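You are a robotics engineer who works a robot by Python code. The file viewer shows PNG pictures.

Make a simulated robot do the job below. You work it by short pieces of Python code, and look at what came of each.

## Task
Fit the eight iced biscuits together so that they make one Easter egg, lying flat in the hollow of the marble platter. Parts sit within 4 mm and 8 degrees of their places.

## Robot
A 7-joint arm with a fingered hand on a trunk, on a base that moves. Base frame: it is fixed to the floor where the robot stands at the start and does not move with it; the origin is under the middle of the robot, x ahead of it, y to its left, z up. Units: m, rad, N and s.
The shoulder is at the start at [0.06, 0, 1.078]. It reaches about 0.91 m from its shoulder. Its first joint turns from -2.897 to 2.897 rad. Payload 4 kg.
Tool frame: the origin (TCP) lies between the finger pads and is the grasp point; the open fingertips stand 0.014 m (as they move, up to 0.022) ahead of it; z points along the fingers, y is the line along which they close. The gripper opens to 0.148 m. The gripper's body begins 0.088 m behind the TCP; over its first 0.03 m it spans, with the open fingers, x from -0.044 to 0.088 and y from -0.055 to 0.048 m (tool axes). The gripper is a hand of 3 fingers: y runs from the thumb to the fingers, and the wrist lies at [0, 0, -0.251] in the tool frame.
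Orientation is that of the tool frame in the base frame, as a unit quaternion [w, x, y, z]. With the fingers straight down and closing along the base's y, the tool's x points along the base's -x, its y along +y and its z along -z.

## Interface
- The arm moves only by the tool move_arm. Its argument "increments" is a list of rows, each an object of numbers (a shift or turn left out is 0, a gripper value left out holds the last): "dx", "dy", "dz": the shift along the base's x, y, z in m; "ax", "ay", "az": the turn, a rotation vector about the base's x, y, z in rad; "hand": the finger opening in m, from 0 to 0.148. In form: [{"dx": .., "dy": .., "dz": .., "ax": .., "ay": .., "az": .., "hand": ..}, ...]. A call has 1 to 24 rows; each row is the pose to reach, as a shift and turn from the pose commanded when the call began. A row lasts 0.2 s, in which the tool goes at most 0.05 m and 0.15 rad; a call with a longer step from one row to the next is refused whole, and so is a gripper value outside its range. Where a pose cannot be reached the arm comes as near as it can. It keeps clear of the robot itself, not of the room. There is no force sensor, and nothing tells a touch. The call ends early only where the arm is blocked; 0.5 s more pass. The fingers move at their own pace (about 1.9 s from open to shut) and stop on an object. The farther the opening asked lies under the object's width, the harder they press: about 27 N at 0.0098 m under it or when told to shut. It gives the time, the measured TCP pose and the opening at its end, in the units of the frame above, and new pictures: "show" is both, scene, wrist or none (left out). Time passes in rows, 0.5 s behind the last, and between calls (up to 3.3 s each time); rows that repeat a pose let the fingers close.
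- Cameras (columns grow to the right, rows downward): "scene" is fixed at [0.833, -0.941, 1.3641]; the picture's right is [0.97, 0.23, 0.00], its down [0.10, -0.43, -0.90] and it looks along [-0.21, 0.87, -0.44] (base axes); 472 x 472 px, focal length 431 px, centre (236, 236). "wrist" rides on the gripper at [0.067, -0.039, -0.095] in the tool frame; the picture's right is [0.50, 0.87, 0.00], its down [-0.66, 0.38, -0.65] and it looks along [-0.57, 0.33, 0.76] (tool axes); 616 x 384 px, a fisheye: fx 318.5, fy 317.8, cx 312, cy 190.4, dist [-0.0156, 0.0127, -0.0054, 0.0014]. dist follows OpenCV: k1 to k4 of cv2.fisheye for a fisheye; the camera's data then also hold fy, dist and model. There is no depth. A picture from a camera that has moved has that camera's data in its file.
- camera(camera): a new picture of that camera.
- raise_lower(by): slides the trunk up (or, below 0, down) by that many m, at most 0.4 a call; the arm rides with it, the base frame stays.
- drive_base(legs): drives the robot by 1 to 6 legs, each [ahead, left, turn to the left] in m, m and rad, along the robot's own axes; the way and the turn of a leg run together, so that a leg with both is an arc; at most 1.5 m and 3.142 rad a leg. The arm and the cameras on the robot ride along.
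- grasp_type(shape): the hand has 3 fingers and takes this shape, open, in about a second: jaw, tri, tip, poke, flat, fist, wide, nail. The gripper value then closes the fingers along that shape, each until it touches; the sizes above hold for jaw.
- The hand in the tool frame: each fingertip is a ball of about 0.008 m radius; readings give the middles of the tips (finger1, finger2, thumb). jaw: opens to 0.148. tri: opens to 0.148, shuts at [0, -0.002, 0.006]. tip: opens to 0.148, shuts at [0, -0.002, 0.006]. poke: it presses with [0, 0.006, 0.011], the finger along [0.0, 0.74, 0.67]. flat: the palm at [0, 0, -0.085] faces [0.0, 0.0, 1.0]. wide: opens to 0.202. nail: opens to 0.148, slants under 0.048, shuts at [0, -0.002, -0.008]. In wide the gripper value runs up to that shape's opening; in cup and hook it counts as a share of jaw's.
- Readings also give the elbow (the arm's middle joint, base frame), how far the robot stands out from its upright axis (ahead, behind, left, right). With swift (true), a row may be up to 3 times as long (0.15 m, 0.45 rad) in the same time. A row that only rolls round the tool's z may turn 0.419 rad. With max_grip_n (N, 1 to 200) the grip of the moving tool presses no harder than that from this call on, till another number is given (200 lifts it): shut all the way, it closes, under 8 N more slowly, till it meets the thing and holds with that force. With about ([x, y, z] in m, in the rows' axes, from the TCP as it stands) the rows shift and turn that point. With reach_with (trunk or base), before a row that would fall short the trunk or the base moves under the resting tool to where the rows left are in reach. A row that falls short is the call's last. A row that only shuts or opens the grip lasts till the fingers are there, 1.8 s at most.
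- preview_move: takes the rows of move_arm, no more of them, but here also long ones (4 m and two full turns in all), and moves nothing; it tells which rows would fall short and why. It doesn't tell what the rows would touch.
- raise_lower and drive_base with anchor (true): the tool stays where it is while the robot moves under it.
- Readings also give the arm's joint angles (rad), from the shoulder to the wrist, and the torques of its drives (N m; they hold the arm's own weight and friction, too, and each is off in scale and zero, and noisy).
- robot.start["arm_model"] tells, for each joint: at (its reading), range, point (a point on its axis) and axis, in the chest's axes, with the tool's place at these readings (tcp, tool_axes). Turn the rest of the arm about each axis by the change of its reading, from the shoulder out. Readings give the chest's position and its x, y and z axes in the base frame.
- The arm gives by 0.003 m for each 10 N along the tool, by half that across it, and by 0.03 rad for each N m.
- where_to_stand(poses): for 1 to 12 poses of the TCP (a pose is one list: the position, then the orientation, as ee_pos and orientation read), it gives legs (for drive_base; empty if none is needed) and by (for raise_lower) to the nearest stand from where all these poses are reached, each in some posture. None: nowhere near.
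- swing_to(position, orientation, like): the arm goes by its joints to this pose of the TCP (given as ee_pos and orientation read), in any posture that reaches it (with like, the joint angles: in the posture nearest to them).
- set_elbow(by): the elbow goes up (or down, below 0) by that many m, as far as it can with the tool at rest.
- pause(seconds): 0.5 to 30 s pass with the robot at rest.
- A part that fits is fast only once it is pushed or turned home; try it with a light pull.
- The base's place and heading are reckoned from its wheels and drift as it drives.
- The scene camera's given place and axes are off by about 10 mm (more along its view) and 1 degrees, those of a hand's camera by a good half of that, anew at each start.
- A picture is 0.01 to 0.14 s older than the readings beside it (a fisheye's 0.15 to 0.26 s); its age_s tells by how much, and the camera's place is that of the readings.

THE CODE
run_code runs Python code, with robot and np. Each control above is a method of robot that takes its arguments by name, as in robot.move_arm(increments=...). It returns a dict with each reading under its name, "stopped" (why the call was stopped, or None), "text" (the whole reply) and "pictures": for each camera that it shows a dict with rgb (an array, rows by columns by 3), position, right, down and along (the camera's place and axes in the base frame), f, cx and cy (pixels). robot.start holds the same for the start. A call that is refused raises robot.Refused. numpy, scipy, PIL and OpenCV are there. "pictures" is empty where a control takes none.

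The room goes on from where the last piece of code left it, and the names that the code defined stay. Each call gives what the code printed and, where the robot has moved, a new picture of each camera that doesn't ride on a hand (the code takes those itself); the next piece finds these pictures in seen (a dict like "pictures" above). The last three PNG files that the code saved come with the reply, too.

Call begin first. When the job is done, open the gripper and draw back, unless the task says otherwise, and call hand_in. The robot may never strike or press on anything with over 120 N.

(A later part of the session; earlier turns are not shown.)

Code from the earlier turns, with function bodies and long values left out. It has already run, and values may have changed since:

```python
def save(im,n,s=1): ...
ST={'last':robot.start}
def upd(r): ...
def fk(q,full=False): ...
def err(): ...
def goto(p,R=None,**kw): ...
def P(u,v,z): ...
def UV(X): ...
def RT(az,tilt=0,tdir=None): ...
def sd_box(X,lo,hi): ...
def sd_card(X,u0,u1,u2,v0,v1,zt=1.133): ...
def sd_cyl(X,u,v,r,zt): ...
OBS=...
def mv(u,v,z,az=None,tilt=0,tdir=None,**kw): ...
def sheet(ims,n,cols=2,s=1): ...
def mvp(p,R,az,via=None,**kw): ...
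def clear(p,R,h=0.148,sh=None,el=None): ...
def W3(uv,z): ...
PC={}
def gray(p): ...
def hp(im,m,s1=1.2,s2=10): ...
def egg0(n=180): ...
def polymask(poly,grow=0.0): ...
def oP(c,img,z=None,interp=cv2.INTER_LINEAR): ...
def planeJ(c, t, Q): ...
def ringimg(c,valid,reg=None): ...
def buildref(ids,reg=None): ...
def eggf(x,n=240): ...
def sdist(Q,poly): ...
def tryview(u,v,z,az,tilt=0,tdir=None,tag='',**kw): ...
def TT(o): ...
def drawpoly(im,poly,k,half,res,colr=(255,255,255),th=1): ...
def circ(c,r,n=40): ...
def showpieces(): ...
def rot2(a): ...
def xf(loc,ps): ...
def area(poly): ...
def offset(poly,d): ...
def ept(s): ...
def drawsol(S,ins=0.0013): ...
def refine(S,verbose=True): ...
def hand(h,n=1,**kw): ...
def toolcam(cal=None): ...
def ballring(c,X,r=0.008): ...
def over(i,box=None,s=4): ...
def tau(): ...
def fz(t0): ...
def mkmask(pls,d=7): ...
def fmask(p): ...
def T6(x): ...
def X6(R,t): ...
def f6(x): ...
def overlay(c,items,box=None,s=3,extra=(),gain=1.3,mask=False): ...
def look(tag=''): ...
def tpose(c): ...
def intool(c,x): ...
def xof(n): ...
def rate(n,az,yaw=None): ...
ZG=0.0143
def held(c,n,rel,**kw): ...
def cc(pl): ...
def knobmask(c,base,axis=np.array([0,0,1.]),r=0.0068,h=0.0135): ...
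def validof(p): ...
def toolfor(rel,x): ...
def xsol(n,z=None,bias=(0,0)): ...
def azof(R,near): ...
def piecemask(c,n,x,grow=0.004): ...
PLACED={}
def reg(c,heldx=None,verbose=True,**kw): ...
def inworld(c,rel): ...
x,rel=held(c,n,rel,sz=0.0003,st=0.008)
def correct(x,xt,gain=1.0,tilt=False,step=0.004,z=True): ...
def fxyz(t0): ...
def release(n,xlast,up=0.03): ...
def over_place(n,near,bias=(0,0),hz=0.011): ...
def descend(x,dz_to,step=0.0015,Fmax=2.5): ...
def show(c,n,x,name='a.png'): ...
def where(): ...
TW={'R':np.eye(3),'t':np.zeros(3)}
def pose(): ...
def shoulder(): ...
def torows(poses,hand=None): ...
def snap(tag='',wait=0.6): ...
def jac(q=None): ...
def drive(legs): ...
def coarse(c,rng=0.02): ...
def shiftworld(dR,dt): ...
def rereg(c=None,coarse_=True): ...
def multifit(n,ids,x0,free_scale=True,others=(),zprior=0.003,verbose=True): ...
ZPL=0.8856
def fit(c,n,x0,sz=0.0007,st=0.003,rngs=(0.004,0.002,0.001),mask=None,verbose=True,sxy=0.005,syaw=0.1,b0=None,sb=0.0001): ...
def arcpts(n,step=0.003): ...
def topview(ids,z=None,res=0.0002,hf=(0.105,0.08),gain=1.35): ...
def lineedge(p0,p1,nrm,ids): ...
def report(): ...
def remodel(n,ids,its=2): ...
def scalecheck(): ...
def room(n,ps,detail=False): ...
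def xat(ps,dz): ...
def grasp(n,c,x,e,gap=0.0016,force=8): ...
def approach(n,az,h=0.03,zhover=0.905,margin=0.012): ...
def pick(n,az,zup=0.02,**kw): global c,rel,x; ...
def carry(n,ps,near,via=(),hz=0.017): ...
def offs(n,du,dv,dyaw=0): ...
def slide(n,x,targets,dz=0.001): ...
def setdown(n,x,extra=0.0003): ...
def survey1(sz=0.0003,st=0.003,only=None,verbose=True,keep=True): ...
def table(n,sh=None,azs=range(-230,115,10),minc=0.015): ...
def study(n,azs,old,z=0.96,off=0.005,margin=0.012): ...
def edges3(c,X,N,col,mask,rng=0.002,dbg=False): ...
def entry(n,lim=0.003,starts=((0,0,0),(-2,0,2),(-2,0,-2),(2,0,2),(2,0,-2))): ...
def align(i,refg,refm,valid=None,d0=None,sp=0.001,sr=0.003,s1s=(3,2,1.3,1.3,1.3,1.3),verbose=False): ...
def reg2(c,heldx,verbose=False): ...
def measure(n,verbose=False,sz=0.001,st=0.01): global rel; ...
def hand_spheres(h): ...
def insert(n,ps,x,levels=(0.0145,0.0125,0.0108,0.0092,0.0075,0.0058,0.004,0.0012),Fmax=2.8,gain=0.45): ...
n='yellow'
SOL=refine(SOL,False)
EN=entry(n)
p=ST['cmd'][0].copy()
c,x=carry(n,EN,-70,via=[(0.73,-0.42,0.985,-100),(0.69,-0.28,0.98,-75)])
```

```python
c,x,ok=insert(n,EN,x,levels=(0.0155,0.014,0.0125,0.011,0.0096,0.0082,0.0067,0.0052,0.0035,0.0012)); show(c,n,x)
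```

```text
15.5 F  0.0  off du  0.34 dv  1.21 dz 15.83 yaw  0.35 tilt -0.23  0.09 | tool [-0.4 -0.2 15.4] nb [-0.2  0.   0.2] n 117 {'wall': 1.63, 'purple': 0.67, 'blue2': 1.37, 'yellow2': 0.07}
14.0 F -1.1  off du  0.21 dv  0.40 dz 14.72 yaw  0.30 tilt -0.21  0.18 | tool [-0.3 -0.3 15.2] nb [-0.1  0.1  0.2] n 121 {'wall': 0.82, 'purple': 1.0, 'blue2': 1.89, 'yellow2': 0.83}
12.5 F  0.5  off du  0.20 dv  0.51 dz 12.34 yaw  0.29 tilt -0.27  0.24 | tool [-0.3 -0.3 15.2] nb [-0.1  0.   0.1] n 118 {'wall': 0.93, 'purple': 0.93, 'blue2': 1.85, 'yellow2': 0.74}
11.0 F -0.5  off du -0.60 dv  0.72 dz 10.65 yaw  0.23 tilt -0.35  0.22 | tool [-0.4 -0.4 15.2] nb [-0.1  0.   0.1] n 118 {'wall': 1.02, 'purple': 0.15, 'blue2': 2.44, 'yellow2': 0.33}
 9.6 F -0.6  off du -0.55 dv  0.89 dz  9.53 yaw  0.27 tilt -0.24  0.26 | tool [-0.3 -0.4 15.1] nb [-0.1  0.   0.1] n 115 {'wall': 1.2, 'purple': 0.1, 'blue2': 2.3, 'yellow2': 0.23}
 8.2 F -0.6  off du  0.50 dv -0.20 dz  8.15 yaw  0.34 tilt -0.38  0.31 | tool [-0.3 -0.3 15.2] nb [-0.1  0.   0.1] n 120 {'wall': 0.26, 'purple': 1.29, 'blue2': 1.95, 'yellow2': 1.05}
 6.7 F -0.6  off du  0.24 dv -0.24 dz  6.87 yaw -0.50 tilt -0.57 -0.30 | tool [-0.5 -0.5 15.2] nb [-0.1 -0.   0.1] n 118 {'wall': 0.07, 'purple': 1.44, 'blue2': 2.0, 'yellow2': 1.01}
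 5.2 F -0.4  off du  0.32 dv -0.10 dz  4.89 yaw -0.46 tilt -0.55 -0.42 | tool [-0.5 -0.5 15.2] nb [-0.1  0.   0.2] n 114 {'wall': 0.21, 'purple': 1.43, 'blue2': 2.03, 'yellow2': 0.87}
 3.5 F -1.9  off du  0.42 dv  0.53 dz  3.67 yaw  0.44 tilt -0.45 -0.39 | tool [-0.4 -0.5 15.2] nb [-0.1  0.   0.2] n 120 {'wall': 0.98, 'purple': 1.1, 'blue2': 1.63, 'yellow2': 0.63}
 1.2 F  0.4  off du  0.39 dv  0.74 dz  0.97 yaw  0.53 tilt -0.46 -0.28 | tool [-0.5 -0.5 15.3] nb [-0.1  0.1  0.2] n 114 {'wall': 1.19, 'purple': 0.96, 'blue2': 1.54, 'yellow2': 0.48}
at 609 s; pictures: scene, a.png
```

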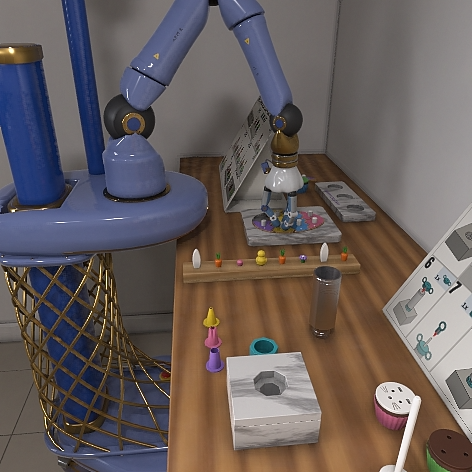

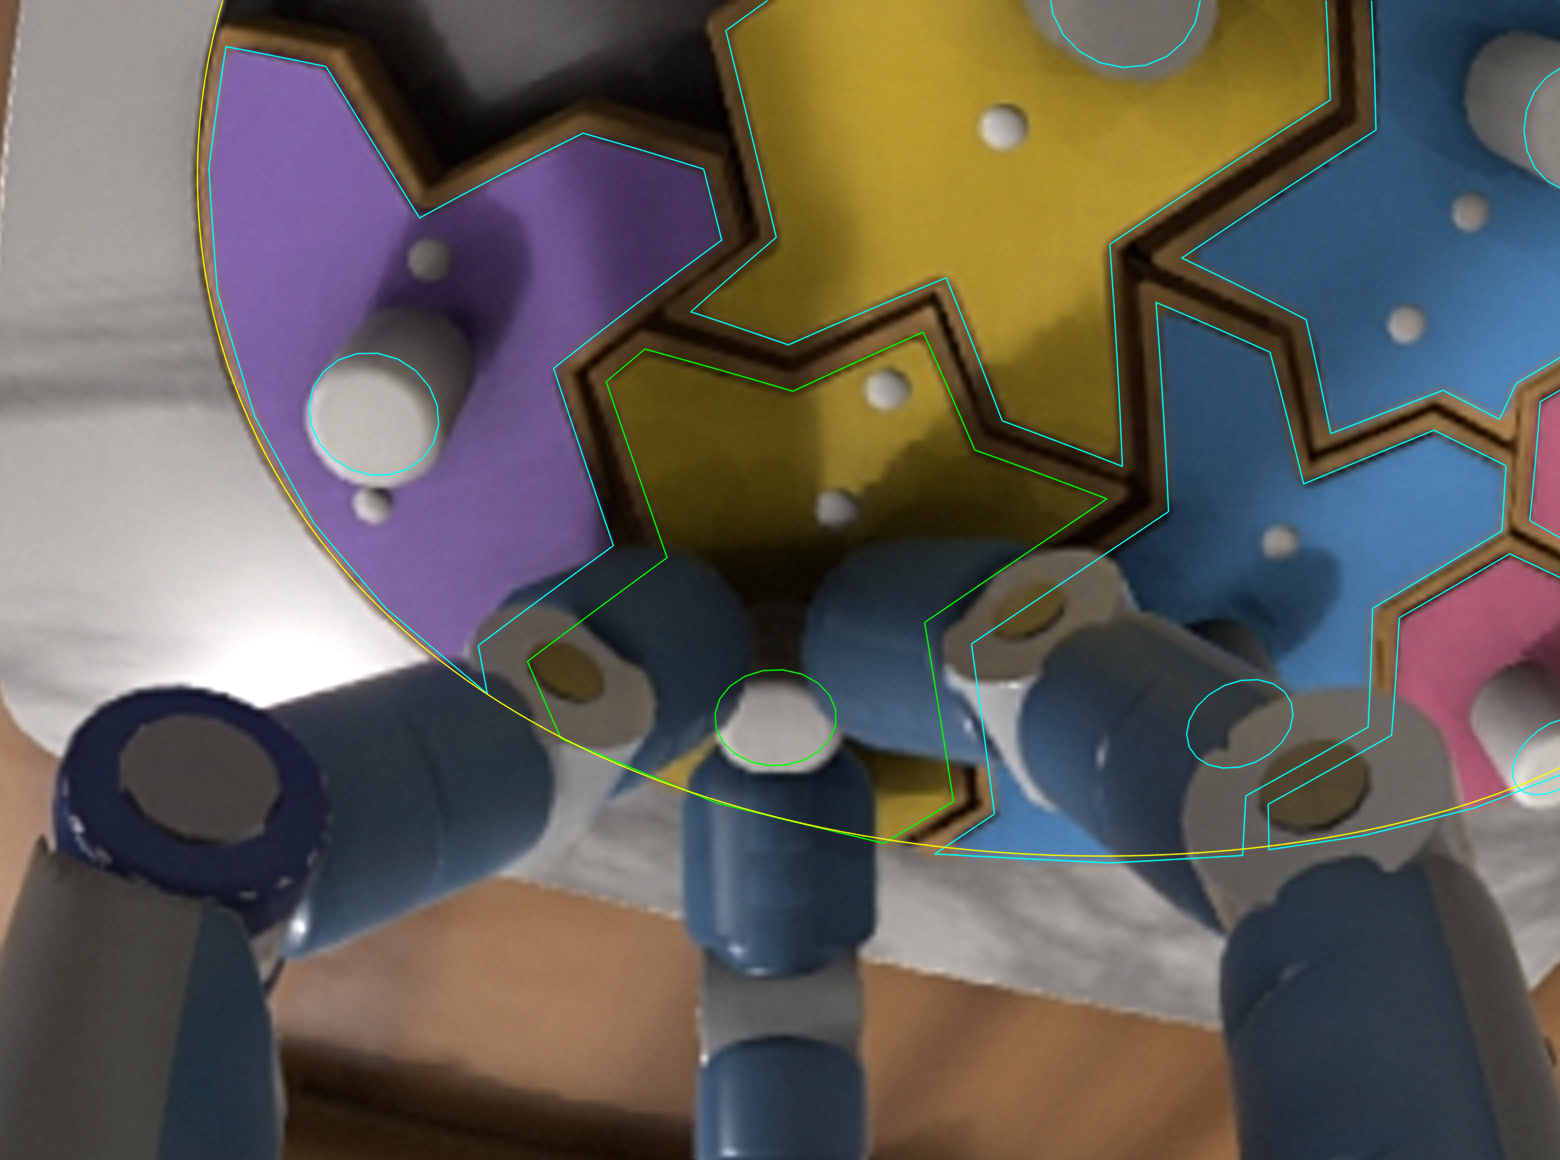

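```python
c,x=slide(n,x,[offs(n,1.4,-0.1,0.3)],dz=0.0006)
c,x=setdown(n,x)
c=release(n,x,0.05)
def regrasp(m,az):
    global rel,n
    n=m; y=PLACED[m].copy(); y[2]=ZPL; y[4:]=0
    mv(y[0],y[1],0.945,az,h=0.03); mv(y[0],y[1],ZPL+0.035,az,h=0.03,step=0.015)
    for zz in (0.005,0.0016):
        c=look('re'); c=reg(c,verbose=False); y=fit(c,m,y,sz=0.0003,rngs=(0.0015,0.001),verbose=False); e=intool(c,y)[1]; print('in tool',(e*1e3).round(1))
        p,R=ST['cmd']; p=p+R@np.array([e[0],e[1],0])*(1 if zz>0.004 else 0.6); p[2]-=e[2]-ZG-zz; goto(p,step=0.006)
    hand(0.0,3,max_grip_n=8); print('width',ST['last']['grip_width'])
    PLACED.pop(m); c=look('re'); c=reg2(c,(m,y)); y=fit(c,m,y*[1,1,1,1,0,0],sz=0.0004,st=0.004); rel=intool(c,y)
    return measure(m)
mv(0.69,-0.19,0.97,-130,h=0.03)
c,x=regrasp('yellow2',-189)
c,x=slide(n,x,[offs(n,1.8,0.6,-0.2)],dz=0.0006)
show(c,n,x)
```

```text
F [-0.6 -0.4  2.1]  off du  0.36 dv  0.35 dz  0.73 yaw  0.38 tilt -0.35 -0.42 | tool [-0.5 -0.5 15.2] nb [-0.1  0.   0.2] n 120 {'wall': 0.79, 'purple': 1.15, 'blue2': 1.78, 'yellow2': 0.78}
set F 1.0  off du  1.61 dv  0.36 dz  0.05 yaw  0.51 tilt -0.25 -0.29 | tool [-0.5 -0.5 15.3] nb [-0.1  0.   0.1] n 116 {'wall': 0.84, 'purple': 2.18, 'blue2': 0.7, 'yellow2': -0.07}
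221 d [-0.9711  0.6821  0.2581] [ 0.0355 -0.2213  0.0781] ncc 0.968 n 22128
  pink     du  1.00 dv  0.02 dz  0.00 yaw -0.45 tilt  0.03 -0.09 n 213 rms 0.10 bias 0.21 sd [0.2  0.05 0.14] 
  purple   du -0.05 dv  0.13 dz  0.15 yaw -0.82 tilt -0.07  0.01 n 227 rms 0.10 bias 0.10 sd [0.05 0.11 0.12] 
  pink2    du  0.72 dv -0.10 dz  0.09 yaw -0.16 tilt -0.06 -0.11 n 132 rms 0.13 bias 0.06 sd [0.22 0.11 0.26] 
  blue2    du  1.83 dv -0.41 dz -0.19 yaw  0.73 tilt  0.00 -0.05 n 193 rms 0.10 bias -0.14 sd [0.13 0.09 0.12] 
  blue     du  1.48 dv  0.09 dz -0.03 yaw -0.15 tilt  0.01 -0.01 n 151 rms 0.07 bias -0.02 sd [0.14 0.06 0.16] 
  yellow2  du  0.71 dv  0.73 dz -0.07 yaw -0.87 tilt  0.02  0.02 n 156 rms 0.11 bias -0.23 sd [0.08 0.08 0.13] 
  yellow   du  1.51 dv  0.58 dz  0.08 yaw  1.17 tilt -0.10 -0.02 n 225 rms 0.12 bias -0.06 sd [0.07 0.12 0.12] 
in tool [ 2.   1.3 35.4]
in tool [-0.6 -0.7 18.4]
width 0.0102
yellow2 pic 224 u 0.6748 v -0.1431 z 0.8860 yaw -32.36 tilt 0.06 -0.25 | n 133 rms 0.16 bias -0.20 sd [0.18 0.07 0.22 0.15 0.19 0.16]
  off du  0.55 dv  0.98 dz  0.75 yaw -1.15 tilt -0.20  0.43 | tool [-0.6  0.4 15.7] nb [0.1 0.1 0. ] n 162 {'wall': -0.33, 'purple': -0.26, 'blue2': 1.33, 'blue': 1.38, 'yellow': 0.08}
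F [ 0.8 -0.4 -1.3]  off du  0.96 dv  0.99 dz  0.49 yaw -0.74 tilt  0.33  0.76 | tool [-0.9  0.3 15.6] nb [0.1 0.1 0. ] n 160 {'wall': -0.37, 'purple': 0.37, 'blue2': 0.73, 'blue': 1.07, 'yellow': 0.58}
at 628 s; pictures: scene, a.png
```

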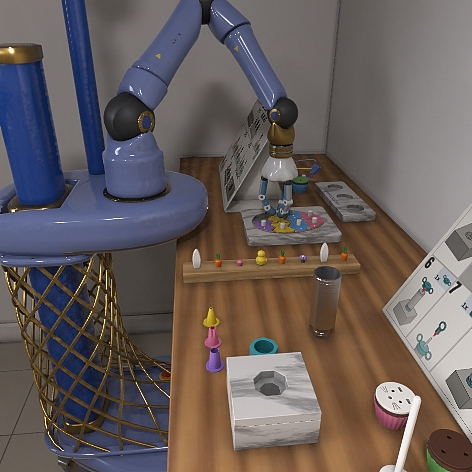

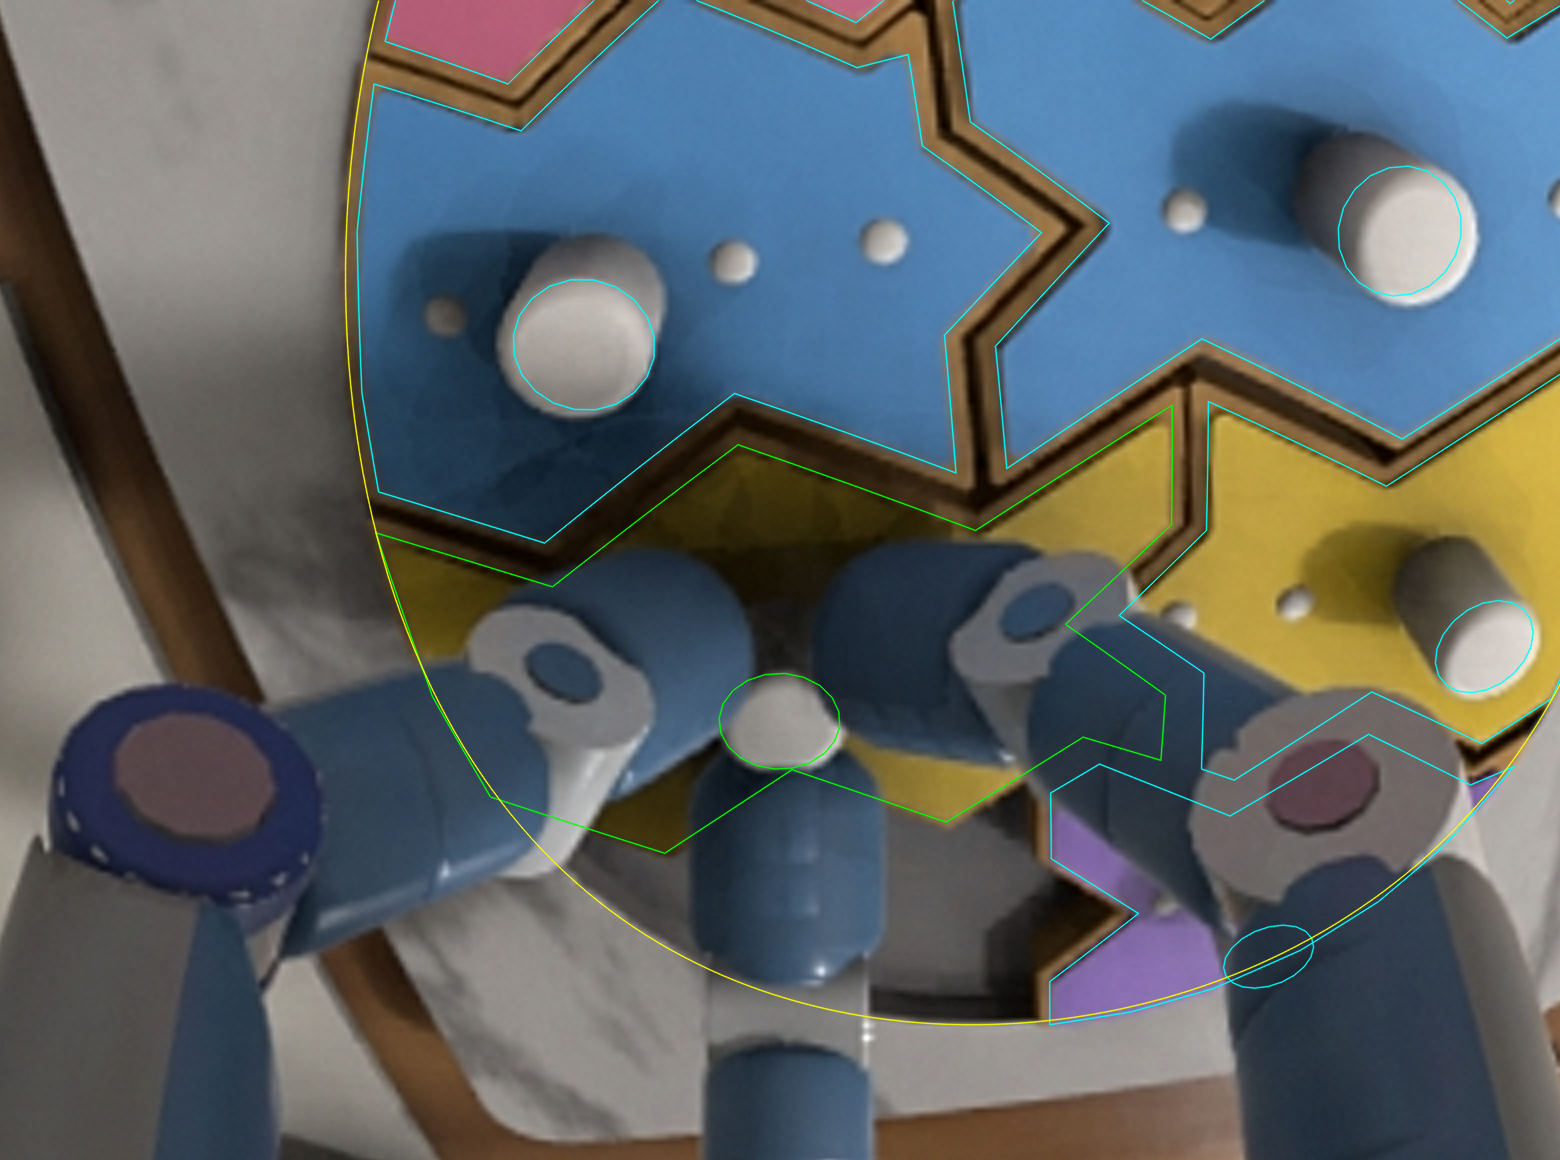

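```python
for k in range(3):
    if (x-xsol(n))[0]>0.0016: break
    c,x=slide(n,x,[offs(n,2.0,0.3,-0.3)],dz=0.0006)
c,x=setdown(n,x)
c=release(n,x,0.06)
mv(0.71,-0.20,1.02,-180,h=0.03); hand(0.148,2)
mvp(P(0.70,-0.19,1.02),RT(-180,25),-180); c=survey1(); entry('purple2')
for m in PLACED: print(m,room(m,PLACED[m][[0,1,3]],True))
save(topview([c['id']]),'a.png',1.2)
```

```text
F [ 0.   0.5 -1. ]  off du  1.86 dv  0.19 dz  1.35 yaw  0.31 tilt  0.88  1.52 | tool [-1.   0.2 15.4] nb [0.1 0.1 0. ] n 156 {'wall': 0.15, 'purple': 2.25, 'blue2': -0.24, 'blue': 0.63, 'yellow': -0.46}
set F 1.8  off du  2.78 dv  0.02 dz  0.21 yaw -0.15 tilt  0.61 -0.03 | tool [-0.6  0.1 15.2] nb [-0.  0.  0.] n 157 {'wall': 0.35, 'purple': 2.81, 'blue2': -0.68, 'blue': -0.32, 'yellow': -0.99}
229 d [-0.9689  1.2082 -0.3076] [-0.2968  0.0898  0.    ] ncc 0.962 n 16407
  purple   du -0.25 dv  0.03 dz  0.03 yaw -0.11 tilt -0.00  0.00 n 34 rms 0.12 bias 0.13 sd [0.31 0.19 0.32] (weak)
  blue2    du  1.84 dv -0.32 dz -0.07 yaw  0.45 tilt  0.02 -0.01 n 203 rms 0.08 bias -0.15 sd [0.08 0.09 0.11] 
  blue     du  1.35 dv -0.04 dz -0.02 yaw  0.17 tilt  0.04  0.01 n 222 rms 0.07 bias -0.06 sd [0.07 0.05 0.11] 
  yellow   du  2.03 dv -0.03 dz  0.01 yaw  0.35 tilt -0.08  0.08 n 210 rms 0.14 bias 0.01 sd [0.14 0.11 0.14] 
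  yellow2  du  2.40 dv  0.11 dz  0.05 yaw  0.32 tilt  0.07 -0.01 n 256 rms 0.12 bias -0.14 sd [0.12 0.05 0.1 ] 
230 d [-0.4041  0.685   1.3527] [-0.0924  0.3962 -0.0436] ncc 0.988 n 59342
  pink     du  1.00 dv  0.01 dz -0.01 yaw -0.64 tilt  0.01  0.01 n 228 rms 0.09 bias 0.08 sd [0.08 0.08 0.16] 
  purple   du -0.34 dv  0.02 dz  0.02 yaw -0.30 tilt  0.02  0.02 n 246 rms 0.12 bias 0.10 sd [0.13 0.08 0.17] 
  pink2    du  0.84 dv -0.14 dz -0.06 yaw -0.02 tilt -0.00 -0.00 n 223 rms 0.11 bias -0.08 sd [0.08 0.07 0.16] 
  blue2    du  1.83 dv -0.27 dz -0.07 yaw  0.43 tilt  0.00 -0.02 n 306 rms 0.10 bias -0.19 sd [0.05 0.06 0.12] 
  blue     du  1.40 dv -0.01 dz  0.02 yaw  0.13 tilt  0.02 -0.01 n 228 rms 0.10 bias -0.01 sd [0.06 0.09 0.16] 
  yellow   du  2.00 dv -0.02 dz  0.00 yaw  0.20 tilt -0.00 -0.01 n 254 rms 0.12 bias -0.03 sd [0.09 0.06 0.15] 
  yellow2  du  2.39 dv  0.08 dz  0.12 yaw  0.37 tilt  0.11  0.01 n 338 rms 0.14 bias -0.13 sd [0.08 0.08 0.11] 
entry off 1.29 0.77 yaw -1.65 {'wall': 1.0, 'purple': 0.95, 'yellow2': 1.13}
pink {'wall': -0.12, 'pink2': 0.87, 'blue2': 0.43, 'blue': 0.51}
purple {'wall': 0.4, 'yellow': 2.75, 'yellow2': 3.29}
pink2 {'wall': -0.35, 'pink': 0.86, 'blue2': 0.14}
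blue2 {'wall': -0.25, 'pink': 0.42, 'pink2': 0.07, 'blue': 0.93, 'yellow': 0.8, 'yellow2': -0.39}
blue {'wall': 0.2, 'pink': 0.48, 'blue2': 0.95, 'yellow2': 0.09}
yellow {'wall': 0.37, 'purple': 2.79, 'blue2': 0.8, 'yellow2': 0.26}
yellow2 {'wall': 0.2, 'purple': 3.19, 'blue2': -0.39, 'blue': 0.11, 'yellow': 0.26}
at 641 s; pictures: scene, a.png
```

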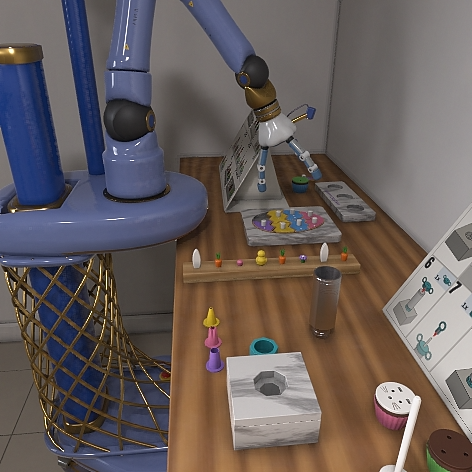

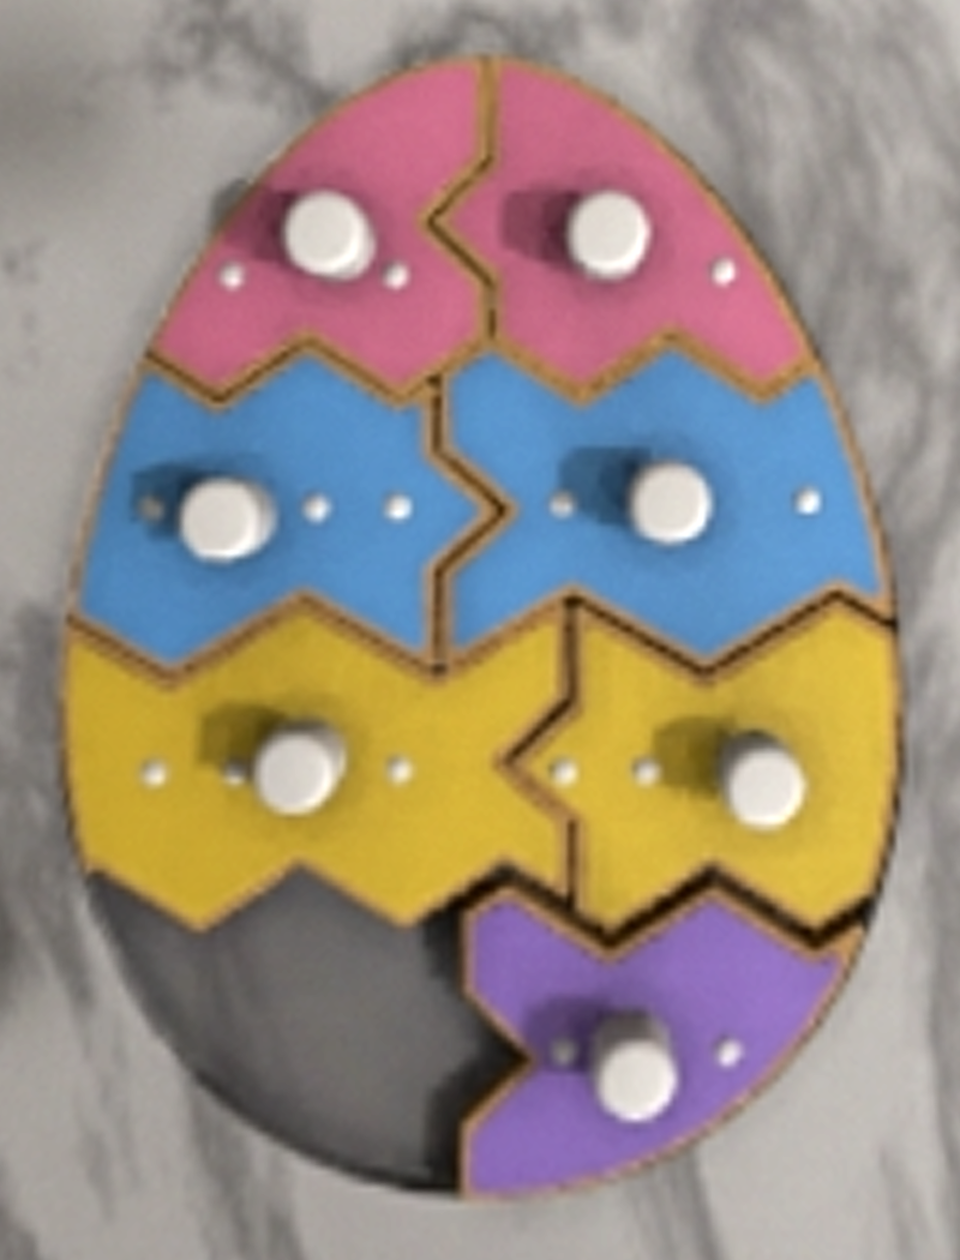

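```python
mvp(P(0.68,-0.21,1.08),RT(-160),-160); hand(0.03,2)
mv(0.62,-0.22,1.21,-70,h=0.03)
print(ST['last']['stands out'],UV(TW['R']@np.array(ST['last']['elbow'])+TW['t']))
r=drive([[0,0.25,0]]); print(r['text'])
table('purple2',minc=0.01)
```

```text
[0.409, 0.33, 0.327, 0.3] [ 0.3181 -0.3355  1.4512]
base [0.2173, 0.1575, 0.341] shoulder [0.3189 0.0734 1.1514] tcp [0.6185 0.0345 1.2089] []
t: 650.8
ee_pos: [0.5694, 0.2452, 1.21]
orientation: [-0.002, 0.644, 0.765, 0.001]
grip_width: 0.0287
shape: tip
fingertips: [[0.0184, 0.0107, 0.0062], [-0.02, 0.0113, 0.0071], [0.0, -0.0222, 0.0056]]
joint angles: [-1.344, -0.529, -1.028, 1.948, -0.443, 1.492, 0.586]
joint torques: [-0.05, 3.93, 3.41, -5.83, 0.01, -0.01, 0.01]
elbow: [0.3249, 0.031, 1.4565]
trunk travel left (down, up): [-0.588, 0.002]
robot x, y, heading: [0.2173, 0.1575, 0.341]
stands out: [0.409, 0.33, 0.328, 0.297]
chest position: [0.218, 0.1595, 1.1525]
chest axes: [[0.9421, 0.3352, 0.0], [-0.3352, 0.9421, -0.0003], [-0.0001, 0.0003, 1.0]]
purple2 turn 60.8
  reach [np.float64(0.139), np.float64(0.139), np.float64(0.136), np.float64(0.13)]
at 651 s; pictures: scene
```

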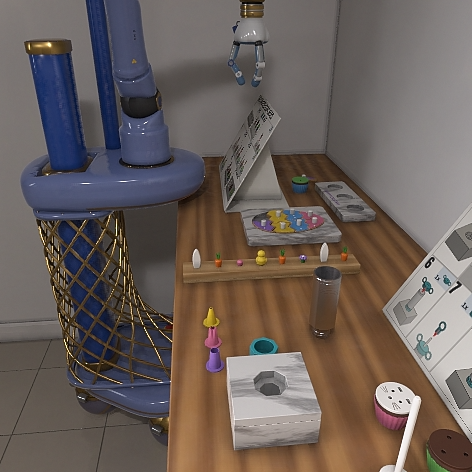

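```python
n='purple2'; k=PC[n]['pose']
for z in (0.885,0.95,1.05): print(z,{a:round(b,3) for a,b in clear(P(k[0],k[1],z),RT(-100),0.03).items() if b<0.06})
r=upd(robot.set_elbow(by=0.1)); print(r['joint angles'],r['elbow'],err())
hand(0.148,2)
mv(0.80,0.15,1.21,-90); print(ST['last']['joint angles'],UV(TW['R']@np.array(ST['last']['elbow'])+TW['t']))
a=look('p2'); mv(0.82,0.22,1.20,-100); b=look('p2'); mv(0.80,0.17,1.20,-160); d=look('p2')
sheet([a['rgb'],b['rgb'],d['rgb']],'a.png',2,1.25)
for c_ in (a,b,d): fit(c_,n,xof(n),rngs=(0.006,0.003,0.002,0.001),sz=0.001)
```

```text
0.885 {'card1': 0.045, 'tray': 0.016, 'cup1': 0.008, 'table': 0.009}
0.95 {'card1': 0.056, 'tray': 0.052, 'cup1': 0.05}
1.05 {}
[-0.548, -0.215, -0.569, 1.946, -0.112, 1.377, 0.178] [0.2628, 0.1343, 1.4891] (array([ 0.2   ,  0.0002, -1.1624]), array([0.2354, 0.1012, 0.4438]))
[-0.511, 0.426, -0.522, 1.262, 0.208, 1.506, 0.524] [0.4761 0.1401 1.4447]
purple2 pic 231 u 0.8229 v 0.1940 z 0.8698 yaw -0.68 tilt 0.00 0.00 | n 46 rms 0.17 bias 0.10 sd [0.43 0.26 1.   1.35 0.17 0.17]
purple2 pic 232 u 0.8246 v 0.1931 z 0.8695 yaw -0.24 tilt 0.02 -0.00 | n 222 rms 0.26 bias -0.02 sd [0.15 0.24 0.94 0.3  0.17 0.17]
purple2 pic 233 u 0.8242 v 0.1918 z 0.8695 yaw -0.72 tilt -0.00 -0.00 | n 116 rms 0.23 bias 0.01 sd [0.25 0.17 0.97 0.58 0.17 0.17]
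at 661 s; pictures: scene, a.png
```

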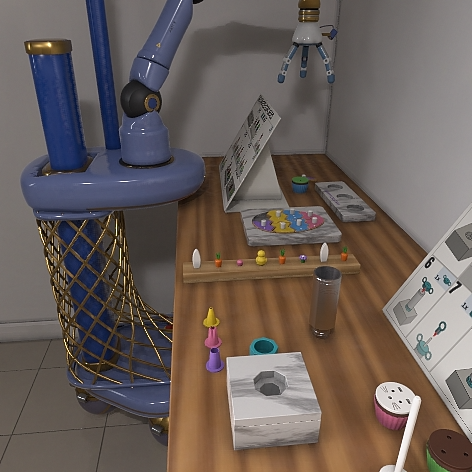

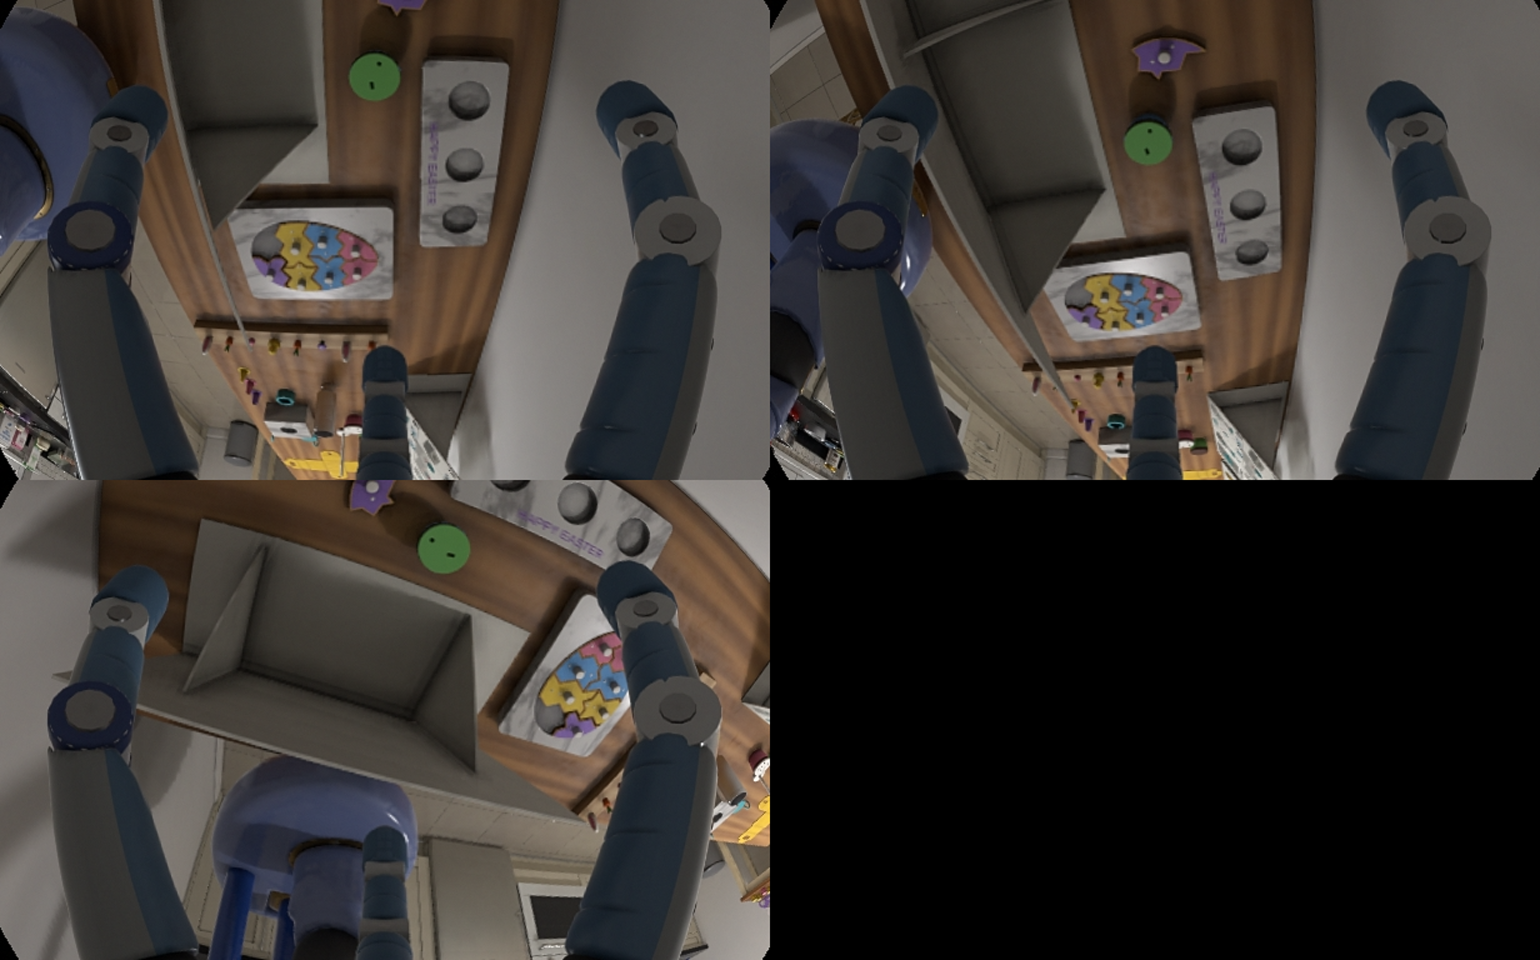

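```python
shiftworld(np.eye(3),P(0.0025,-0.0062,0))
mv(0.80,0.10,1.20,-100); c=rereg(coarse_=False)
mv(0.82,0.21,1.20,-100); b=look('p2'); x=fit(b,n,xof(n),rngs=(0.006,0.003,0.002,0.001),sz=0.001)
mv(0.80,0.21,1.20,-150); d=look('p2'); fit(d,n,xof(n),rngs=(0.006,0.003,0.002,0.001),sz=0.001)
cardtop=W3(np.array([[0.688,-0.056],[0.697,0.38]]),1.128)
ex=[(W3(circ((0.793,0.10),0.022),0.897),(255,0,0)),(W3(np.array([(0.85,-0.15),(0.85,0.13),(0.95,0.13),(0.95,-0.15)]),0.887),(255,255,0)),(np.linspace(*cardtop,12),(255,0,255))]
sheet([overlay(q,[(n,xof(n),(0,255,0))],(40,0,560,330),3,extra=ex,gain=1.6) for q in (b,d)],'a.png',1,0.8)
SH2=P(0.3203,-0.1807,1.1514); ps=PC[n]['pose']; rot=60.8
_shelf=OBS.pop('shelf')
for az in range(-230,115,10):
    kk,sy,sp_,dd=rate(n,az); mn=lambda cs:min((v,k) for c in cs for k,v in c.items() if k not in('table','reach'))
    c1=[clear(P(ps[0],ps[1],z),RT(az),0.03) for z in (0.885,0.92,0.96,1.0,1.05,1.1)]; c2=[clear(P(*SOL[n][:2],z),RT(az+rot),0.03,SH2) for z in (0.9,0.93,0.96)]
    print('  az %4d -> %4d  n %3d sdyaw %.2f sdpos %.2f dot %.1f  pick %.3f %-7s place %.3f %s'%(az,az+rot,kk,sy,sp_,dd,*mn(c1),*mn(c2)))
OBS['shelf']=_shelf
```

```text
234 d [-0.9879  4.159   0.2068] [-0.0329 -0.1838  0.2483] ncc 0.885 n 38106
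  shift [0.8044 3.1774 2.2275] yaw 0.03669766933769571
235 d [-0.1166  0.8749 -2.0456] [-0.0257 -0.1354  0.1643] ncc 0.886 n 38360
  shift [-0.0983  0.0486 -0.0818] yaw -0.04114753523269629
purple2 pic 236 u 0.8269 v 0.1895 z 0.8699 yaw -0.02 tilt 0.00 -0.00 | n 221 rms 0.24 bias 0.06 sd [0.14 0.22 0.93 0.29 0.17 0.17]
purple2 pic 237 u 0.8271 v 0.1890 z 0.8698 yaw -0.20 tilt 0.01 0.00 | n 168 rms 0.22 bias 0.07 sd [0.18 0.18 0.94 0.46 0.17 0.17]
  az -230 -> -169  n 106 sdyaw 0.13 sdpos 0.29 dot 7.1  pick 0.006 cup1    place 0.027 card1
  az -220 -> -159  n 101 sdyaw 0.18 sdpos 0.29 dot 4.7  pick 0.008 cup1    place 0.025 card1
  az -210 -> -149  n 108 sdyaw 0.24 sdpos 0.30 dot 2.4  pick 0.010 tray    place 0.019 card1
  az -200 -> -139  n 109 sdyaw 0.13 sdpos 0.28 dot 0.4  pick 0.004 tray    place 0.008 card1
  az -190 -> -129  n 111 sdyaw 0.12 sdpos 0.28 dot 2.5  pick -0.001 tray    place -0.002 card1
  az -180 -> -119  n 109 sdyaw 0.11 sdpos 0.28 dot 4.6  pick -0.007 tray    place -0.011 card1
  az -170 -> -109  n 100 sdyaw 0.13 sdpos 0.28 dot 2.2  pick -0.011 tray    place -0.016 card1
  az -160 ->  -99  n  98 sdyaw 0.19 sdpos 0.31 dot 0.3  pick -0.008 tray    place -0.020 card1
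  az -150 ->  -89  n  96 sdyaw 0.17 sdpos 0.29 dot 2.7  pick -0.003 tray    place -0.021 card1
  az -140 ->  -79  n  90 sdyaw 0.21 sdpos 0.33 dot 5.1  pick 0.002 tray    place -0.019 card1
  az -130 ->  -69  n  93 sdyaw 0.17 sdpos 0.34 dot 7.5  pick 0.008 tray    place -0.010 card1
  az -120 ->  -59  n  89 sdyaw 0.15 sdpos 0.35 dot 9.4  pick 0.007 cup1    place 0.003 card1
  az -110 ->  -49  n  80 sdyaw 0.26 sdpos 0.39 dot 7.1  pick 0.006 cup1    place 0.016 card1
  az -100 ->  -39  n  94 sdyaw 0.15 sdpos 0.32 dot 4.7  pick 0.008 cup1    place 0.025 card1
  az  -90 ->  -29  n  77 sdyaw 0.17 sdpos 0.33 dot 2.4  pick 0.010 tray    place 0.024 card1
  az  -80 ->  -19  n  71 sdyaw 0.25 sdpos 0.34 dot 0.4  pick 0.004 tray    place 0.025 card1
  az  -70 ->   -9  n  67 sdyaw 0.27 sdpos 0.34 dot 2.5  pick -0.001 tray    place 0.027 card1
  az  -60 ->    0  n  73 sdyaw 0.25 sdpos 0.33 dot 4.6  pick -0.007 tray    place 0.031 card1
  az  -50 ->   10  n 102 sdyaw 0.11 sdpos 0.26 dot 2.2  pick -0.011 tray    place 0.037 card1
  az  -40 ->   20  n 119 sdyaw 0.09 sdpos 0.26 dot 0.3  pick -0.008 tray    place 0.040 card1
  az  -30 ->   30  n 119 sdyaw 0.10 sdpos 0.27 dot 2.7  pick -0.003 tray    place 0.040 card1
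  az  -20 ->   40  n 103 sdyaw 0.18 sdpos 0.30 dot 5.1  pick 0.002 tray    place 0.040 card1
  az  -10 ->   50  n  88 sdyaw 0.19 sdpos 0.31 dot 7.5  pick -0.000 card1   place 0.036 card1
  az    0 ->   60  n  86 sdyaw 0.18 sdpos 0.31 dot 9.4  pick -0.001 card1   place 0.031 card1
  az   10 ->   70  n  83 sdyaw 0.19 sdpos 0.31 dot 7.1  pick -0.000 card1   place 0.027 card1
  az   20 ->   80  n  81 sdyaw 0.16 sdpos 0.30 dot 4.7  pick 0.004 card1   place 0.025 card1
  az   30 ->   90  n 111 sdyaw 0.09 sdpos 0.29 dot 2.4  pick 0.010 card1   place 0.024 card1
  az   40 ->  100  n  87 sdyaw 0.17 sdpos 0.30 dot 0.4  pick 0.004 tray    place 0.025 card1
  az   50 ->  110  n  72 sdyaw 0.28 sdpos 0.32 dot 2.5  pick -0.001 tray    place 0.027 card1
  az   60 ->  120  n  68 sdyaw 0.25 sdpos 0.33 dot 4.6  pick -0.007 tray    place 0.031 card1
  az   70 ->  130  n  65 sdyaw 0.24 sdpos 0.33 dot 2.2  pick -0.011 tray    place 0.037 card1
  az   80 ->  140  n  69 sdyaw 0.20 sdpos 0.33 dot 0.3  pick -0.008 tray    place 0.040 card1
  az   90 ->  150  n  60 sdyaw 0.30 sdpos 0.33 dot 2.7  pick -0.003 tray    place 0.040 card1
  az  100 ->  160  n  87 sdyaw 0.14 sdpos 0.30 dot 5.1  pick 0.002 tray    place 0.040 card1
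  az  110 ->  170  n 107 sdyaw 0.11 sdpos 0.29 dot 7.5  pick 0.008 tray    place 0.036 card1
at 668 s; pictures: scene, a.png
```

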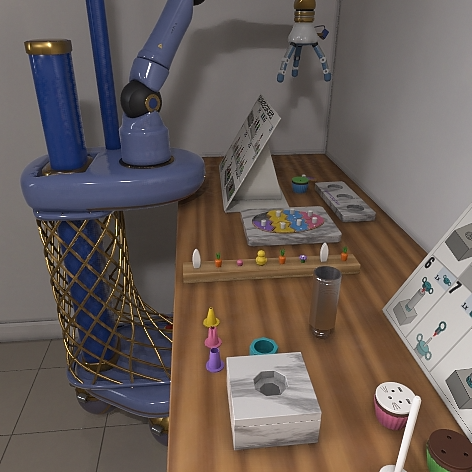

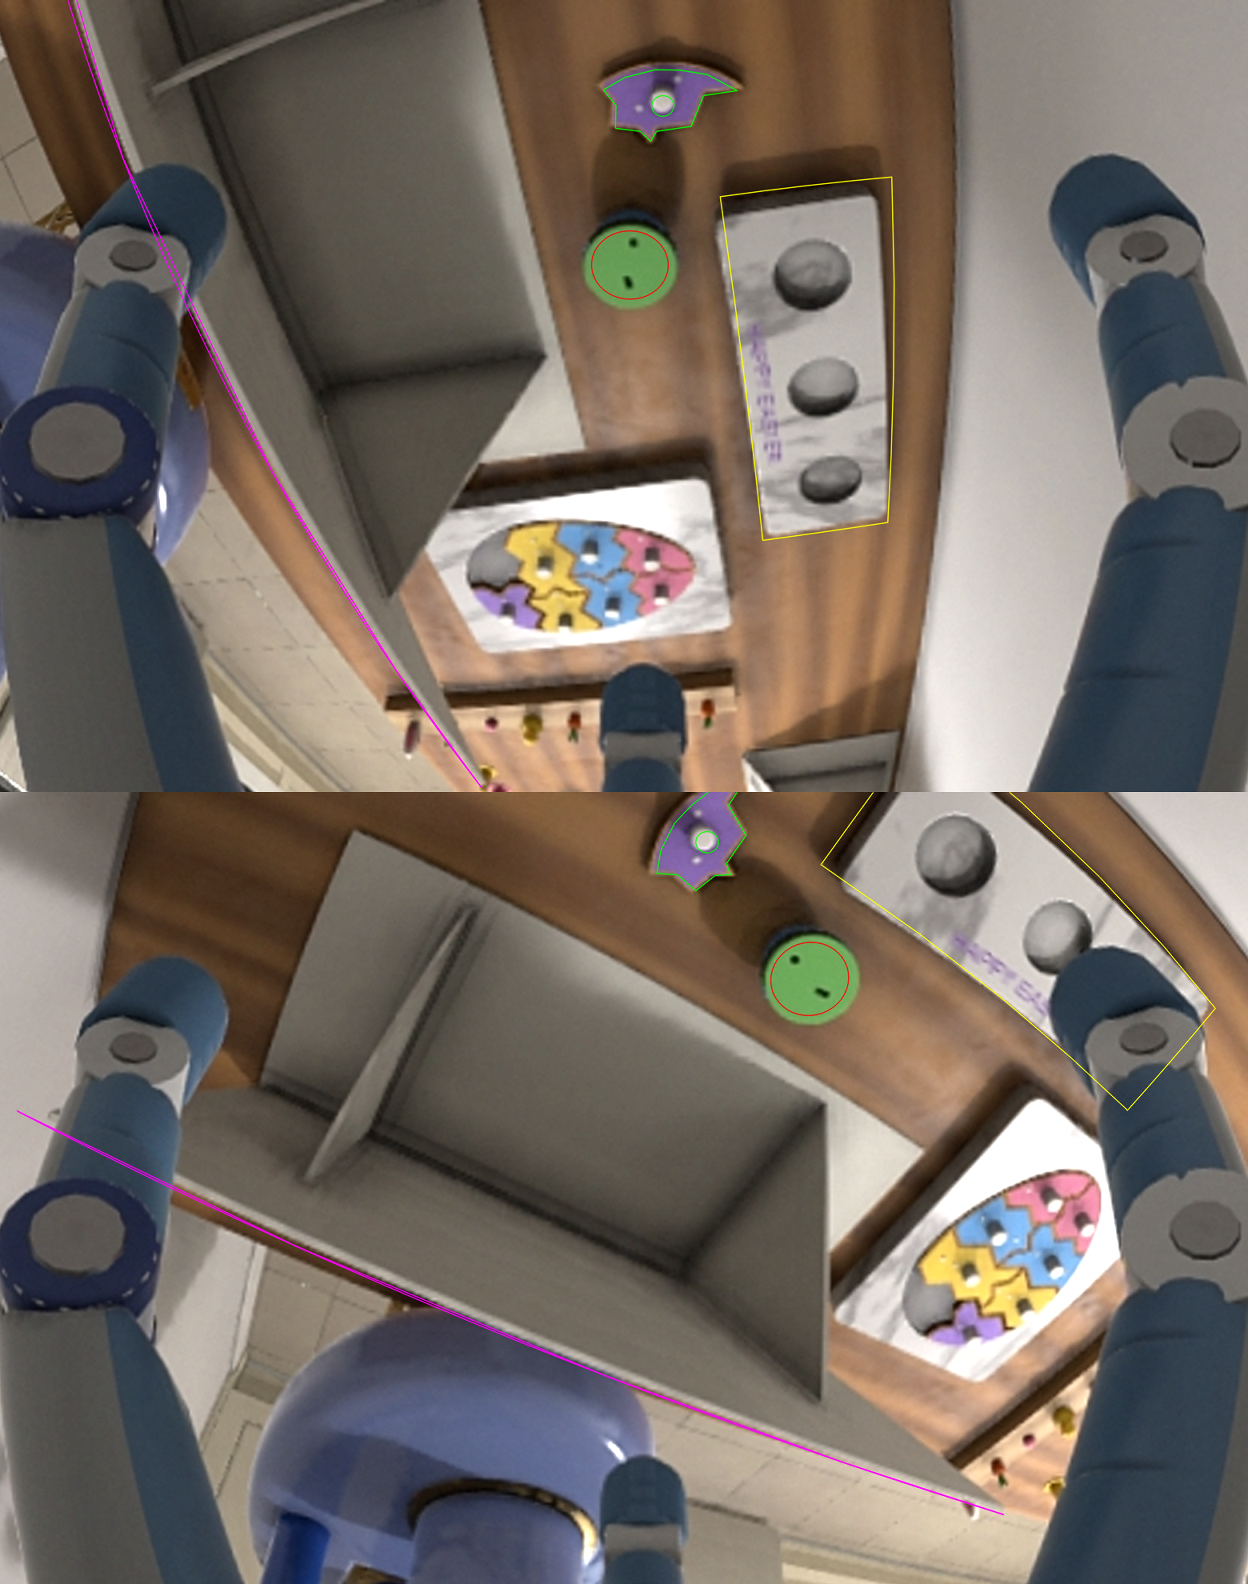

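```python
shiftworld(np.eye(3),np.array([0,0,-0.00215]))
OBS['tray']=lambda X:sd_box(X,(0.845,-0.15,0),(0.96,0.128,0.89)); OBS['cup1']=lambda X:sd_cyl(X,0.793,0.099,0.027,0.899)
OBS['card1']=lambda X:sd_card(X,0.538,0.692,0.738,-0.056,0.385,1.128)
def armgap():
    r=ST['last']; _,_,pts,_=fk(np.array(r['joint angles']),True); X=(pts@np.array(r['chest axes'])+np.array(r['chest position']))@TW['R'].T+TW['t']
    S=np.vstack([np.linspace(X[1],X[3],12),np.linspace(X[3],X[4],6),np.linspace(X[4],X[5],12)])
    return round(float(OBS['card1'](UV(S)).min()-0.05),3),UV(X[3]).round(3)
PC[n]['pose']=np.array([0.827,0.189,0.0]); k=PC[n]['pose']
hand(0.03,2)
mv(0.80,0.19,1.21,-40,h=0.03); mv(0.80,0.19,1.21,40,h=0.03); upd(robot.set_elbow(by=0.1)); mv(0.83,0.19,1.20,108,h=0.03)
r=upd(robot.set_elbow(by=0.1)); print(r['joint angles'],armgap(),err())
for z in [1.15,1.10,1.05,1.0,0.96]:
    mv(k[0]+0.002,k[1]+0.002,z,108,h=0.03,step=0.02); g=armgap(); print(z,ST['last']['joint angles'],g,ST['last']['chest position'][2])
    if g[0]<0.03: break
c=look(n); x=fit(c,n,xof(n),rngs=(0.005,0.003,0.002,0.001),sz=0.001); idp=[c['id']]
save(overlay(c,[(n,x,(0,255,0))],None,2),'a.png')
s=robot.camera(camera='scene')['pictures']['scene']['rgb']; save(s[0:260,110:380],'b.png',4)
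```

```text
[-0.199, 0.515, 0.07, 1.098, -0.038, 1.532, -2.684] (0.263, array([0.516, 0.111, 1.426])) (array([-0.1157, -0.6424, -0.9668]), array([-0.3232, -0.0227,  0.2393]))
1.15 [-0.192, 0.511, 0.077, 1.257, -0.042, 1.377, -2.677] (0.243, array([0.515, 0.109, 1.427])) 1.1519
1.1 [-0.187, 0.539, 0.082, 1.368, -0.049, 1.239, -2.67] (0.203, array([0.523, 0.11 , 1.421])) 1.1519
1.05 [-0.18, 0.581, 0.087, 1.457, -0.058, 1.11, -2.665] (0.163, array([0.534, 0.111, 1.412])) 1.1519
1.0 [-0.18, 0.646, 0.091, 1.515, -0.072, 0.988, -2.653] (0.124, array([0.55 , 0.113, 1.398])) 1.1519
0.96 [-0.199, 0.705, 0.063, 1.548, -0.058, 0.895, -2.66] (0.096, array([0.563, 0.119, 1.384])) 1.152
purple2 pic 238 u 0.8280 v 0.1889 z 0.8696 yaw -0.20 tilt -0.08 0.05 | n 231 rms 0.25 bias -0.03 sd [0.11 0.27 0.65 0.15 0.17 0.17]
at 687 s; pictures: scene, a.png, b.png
```

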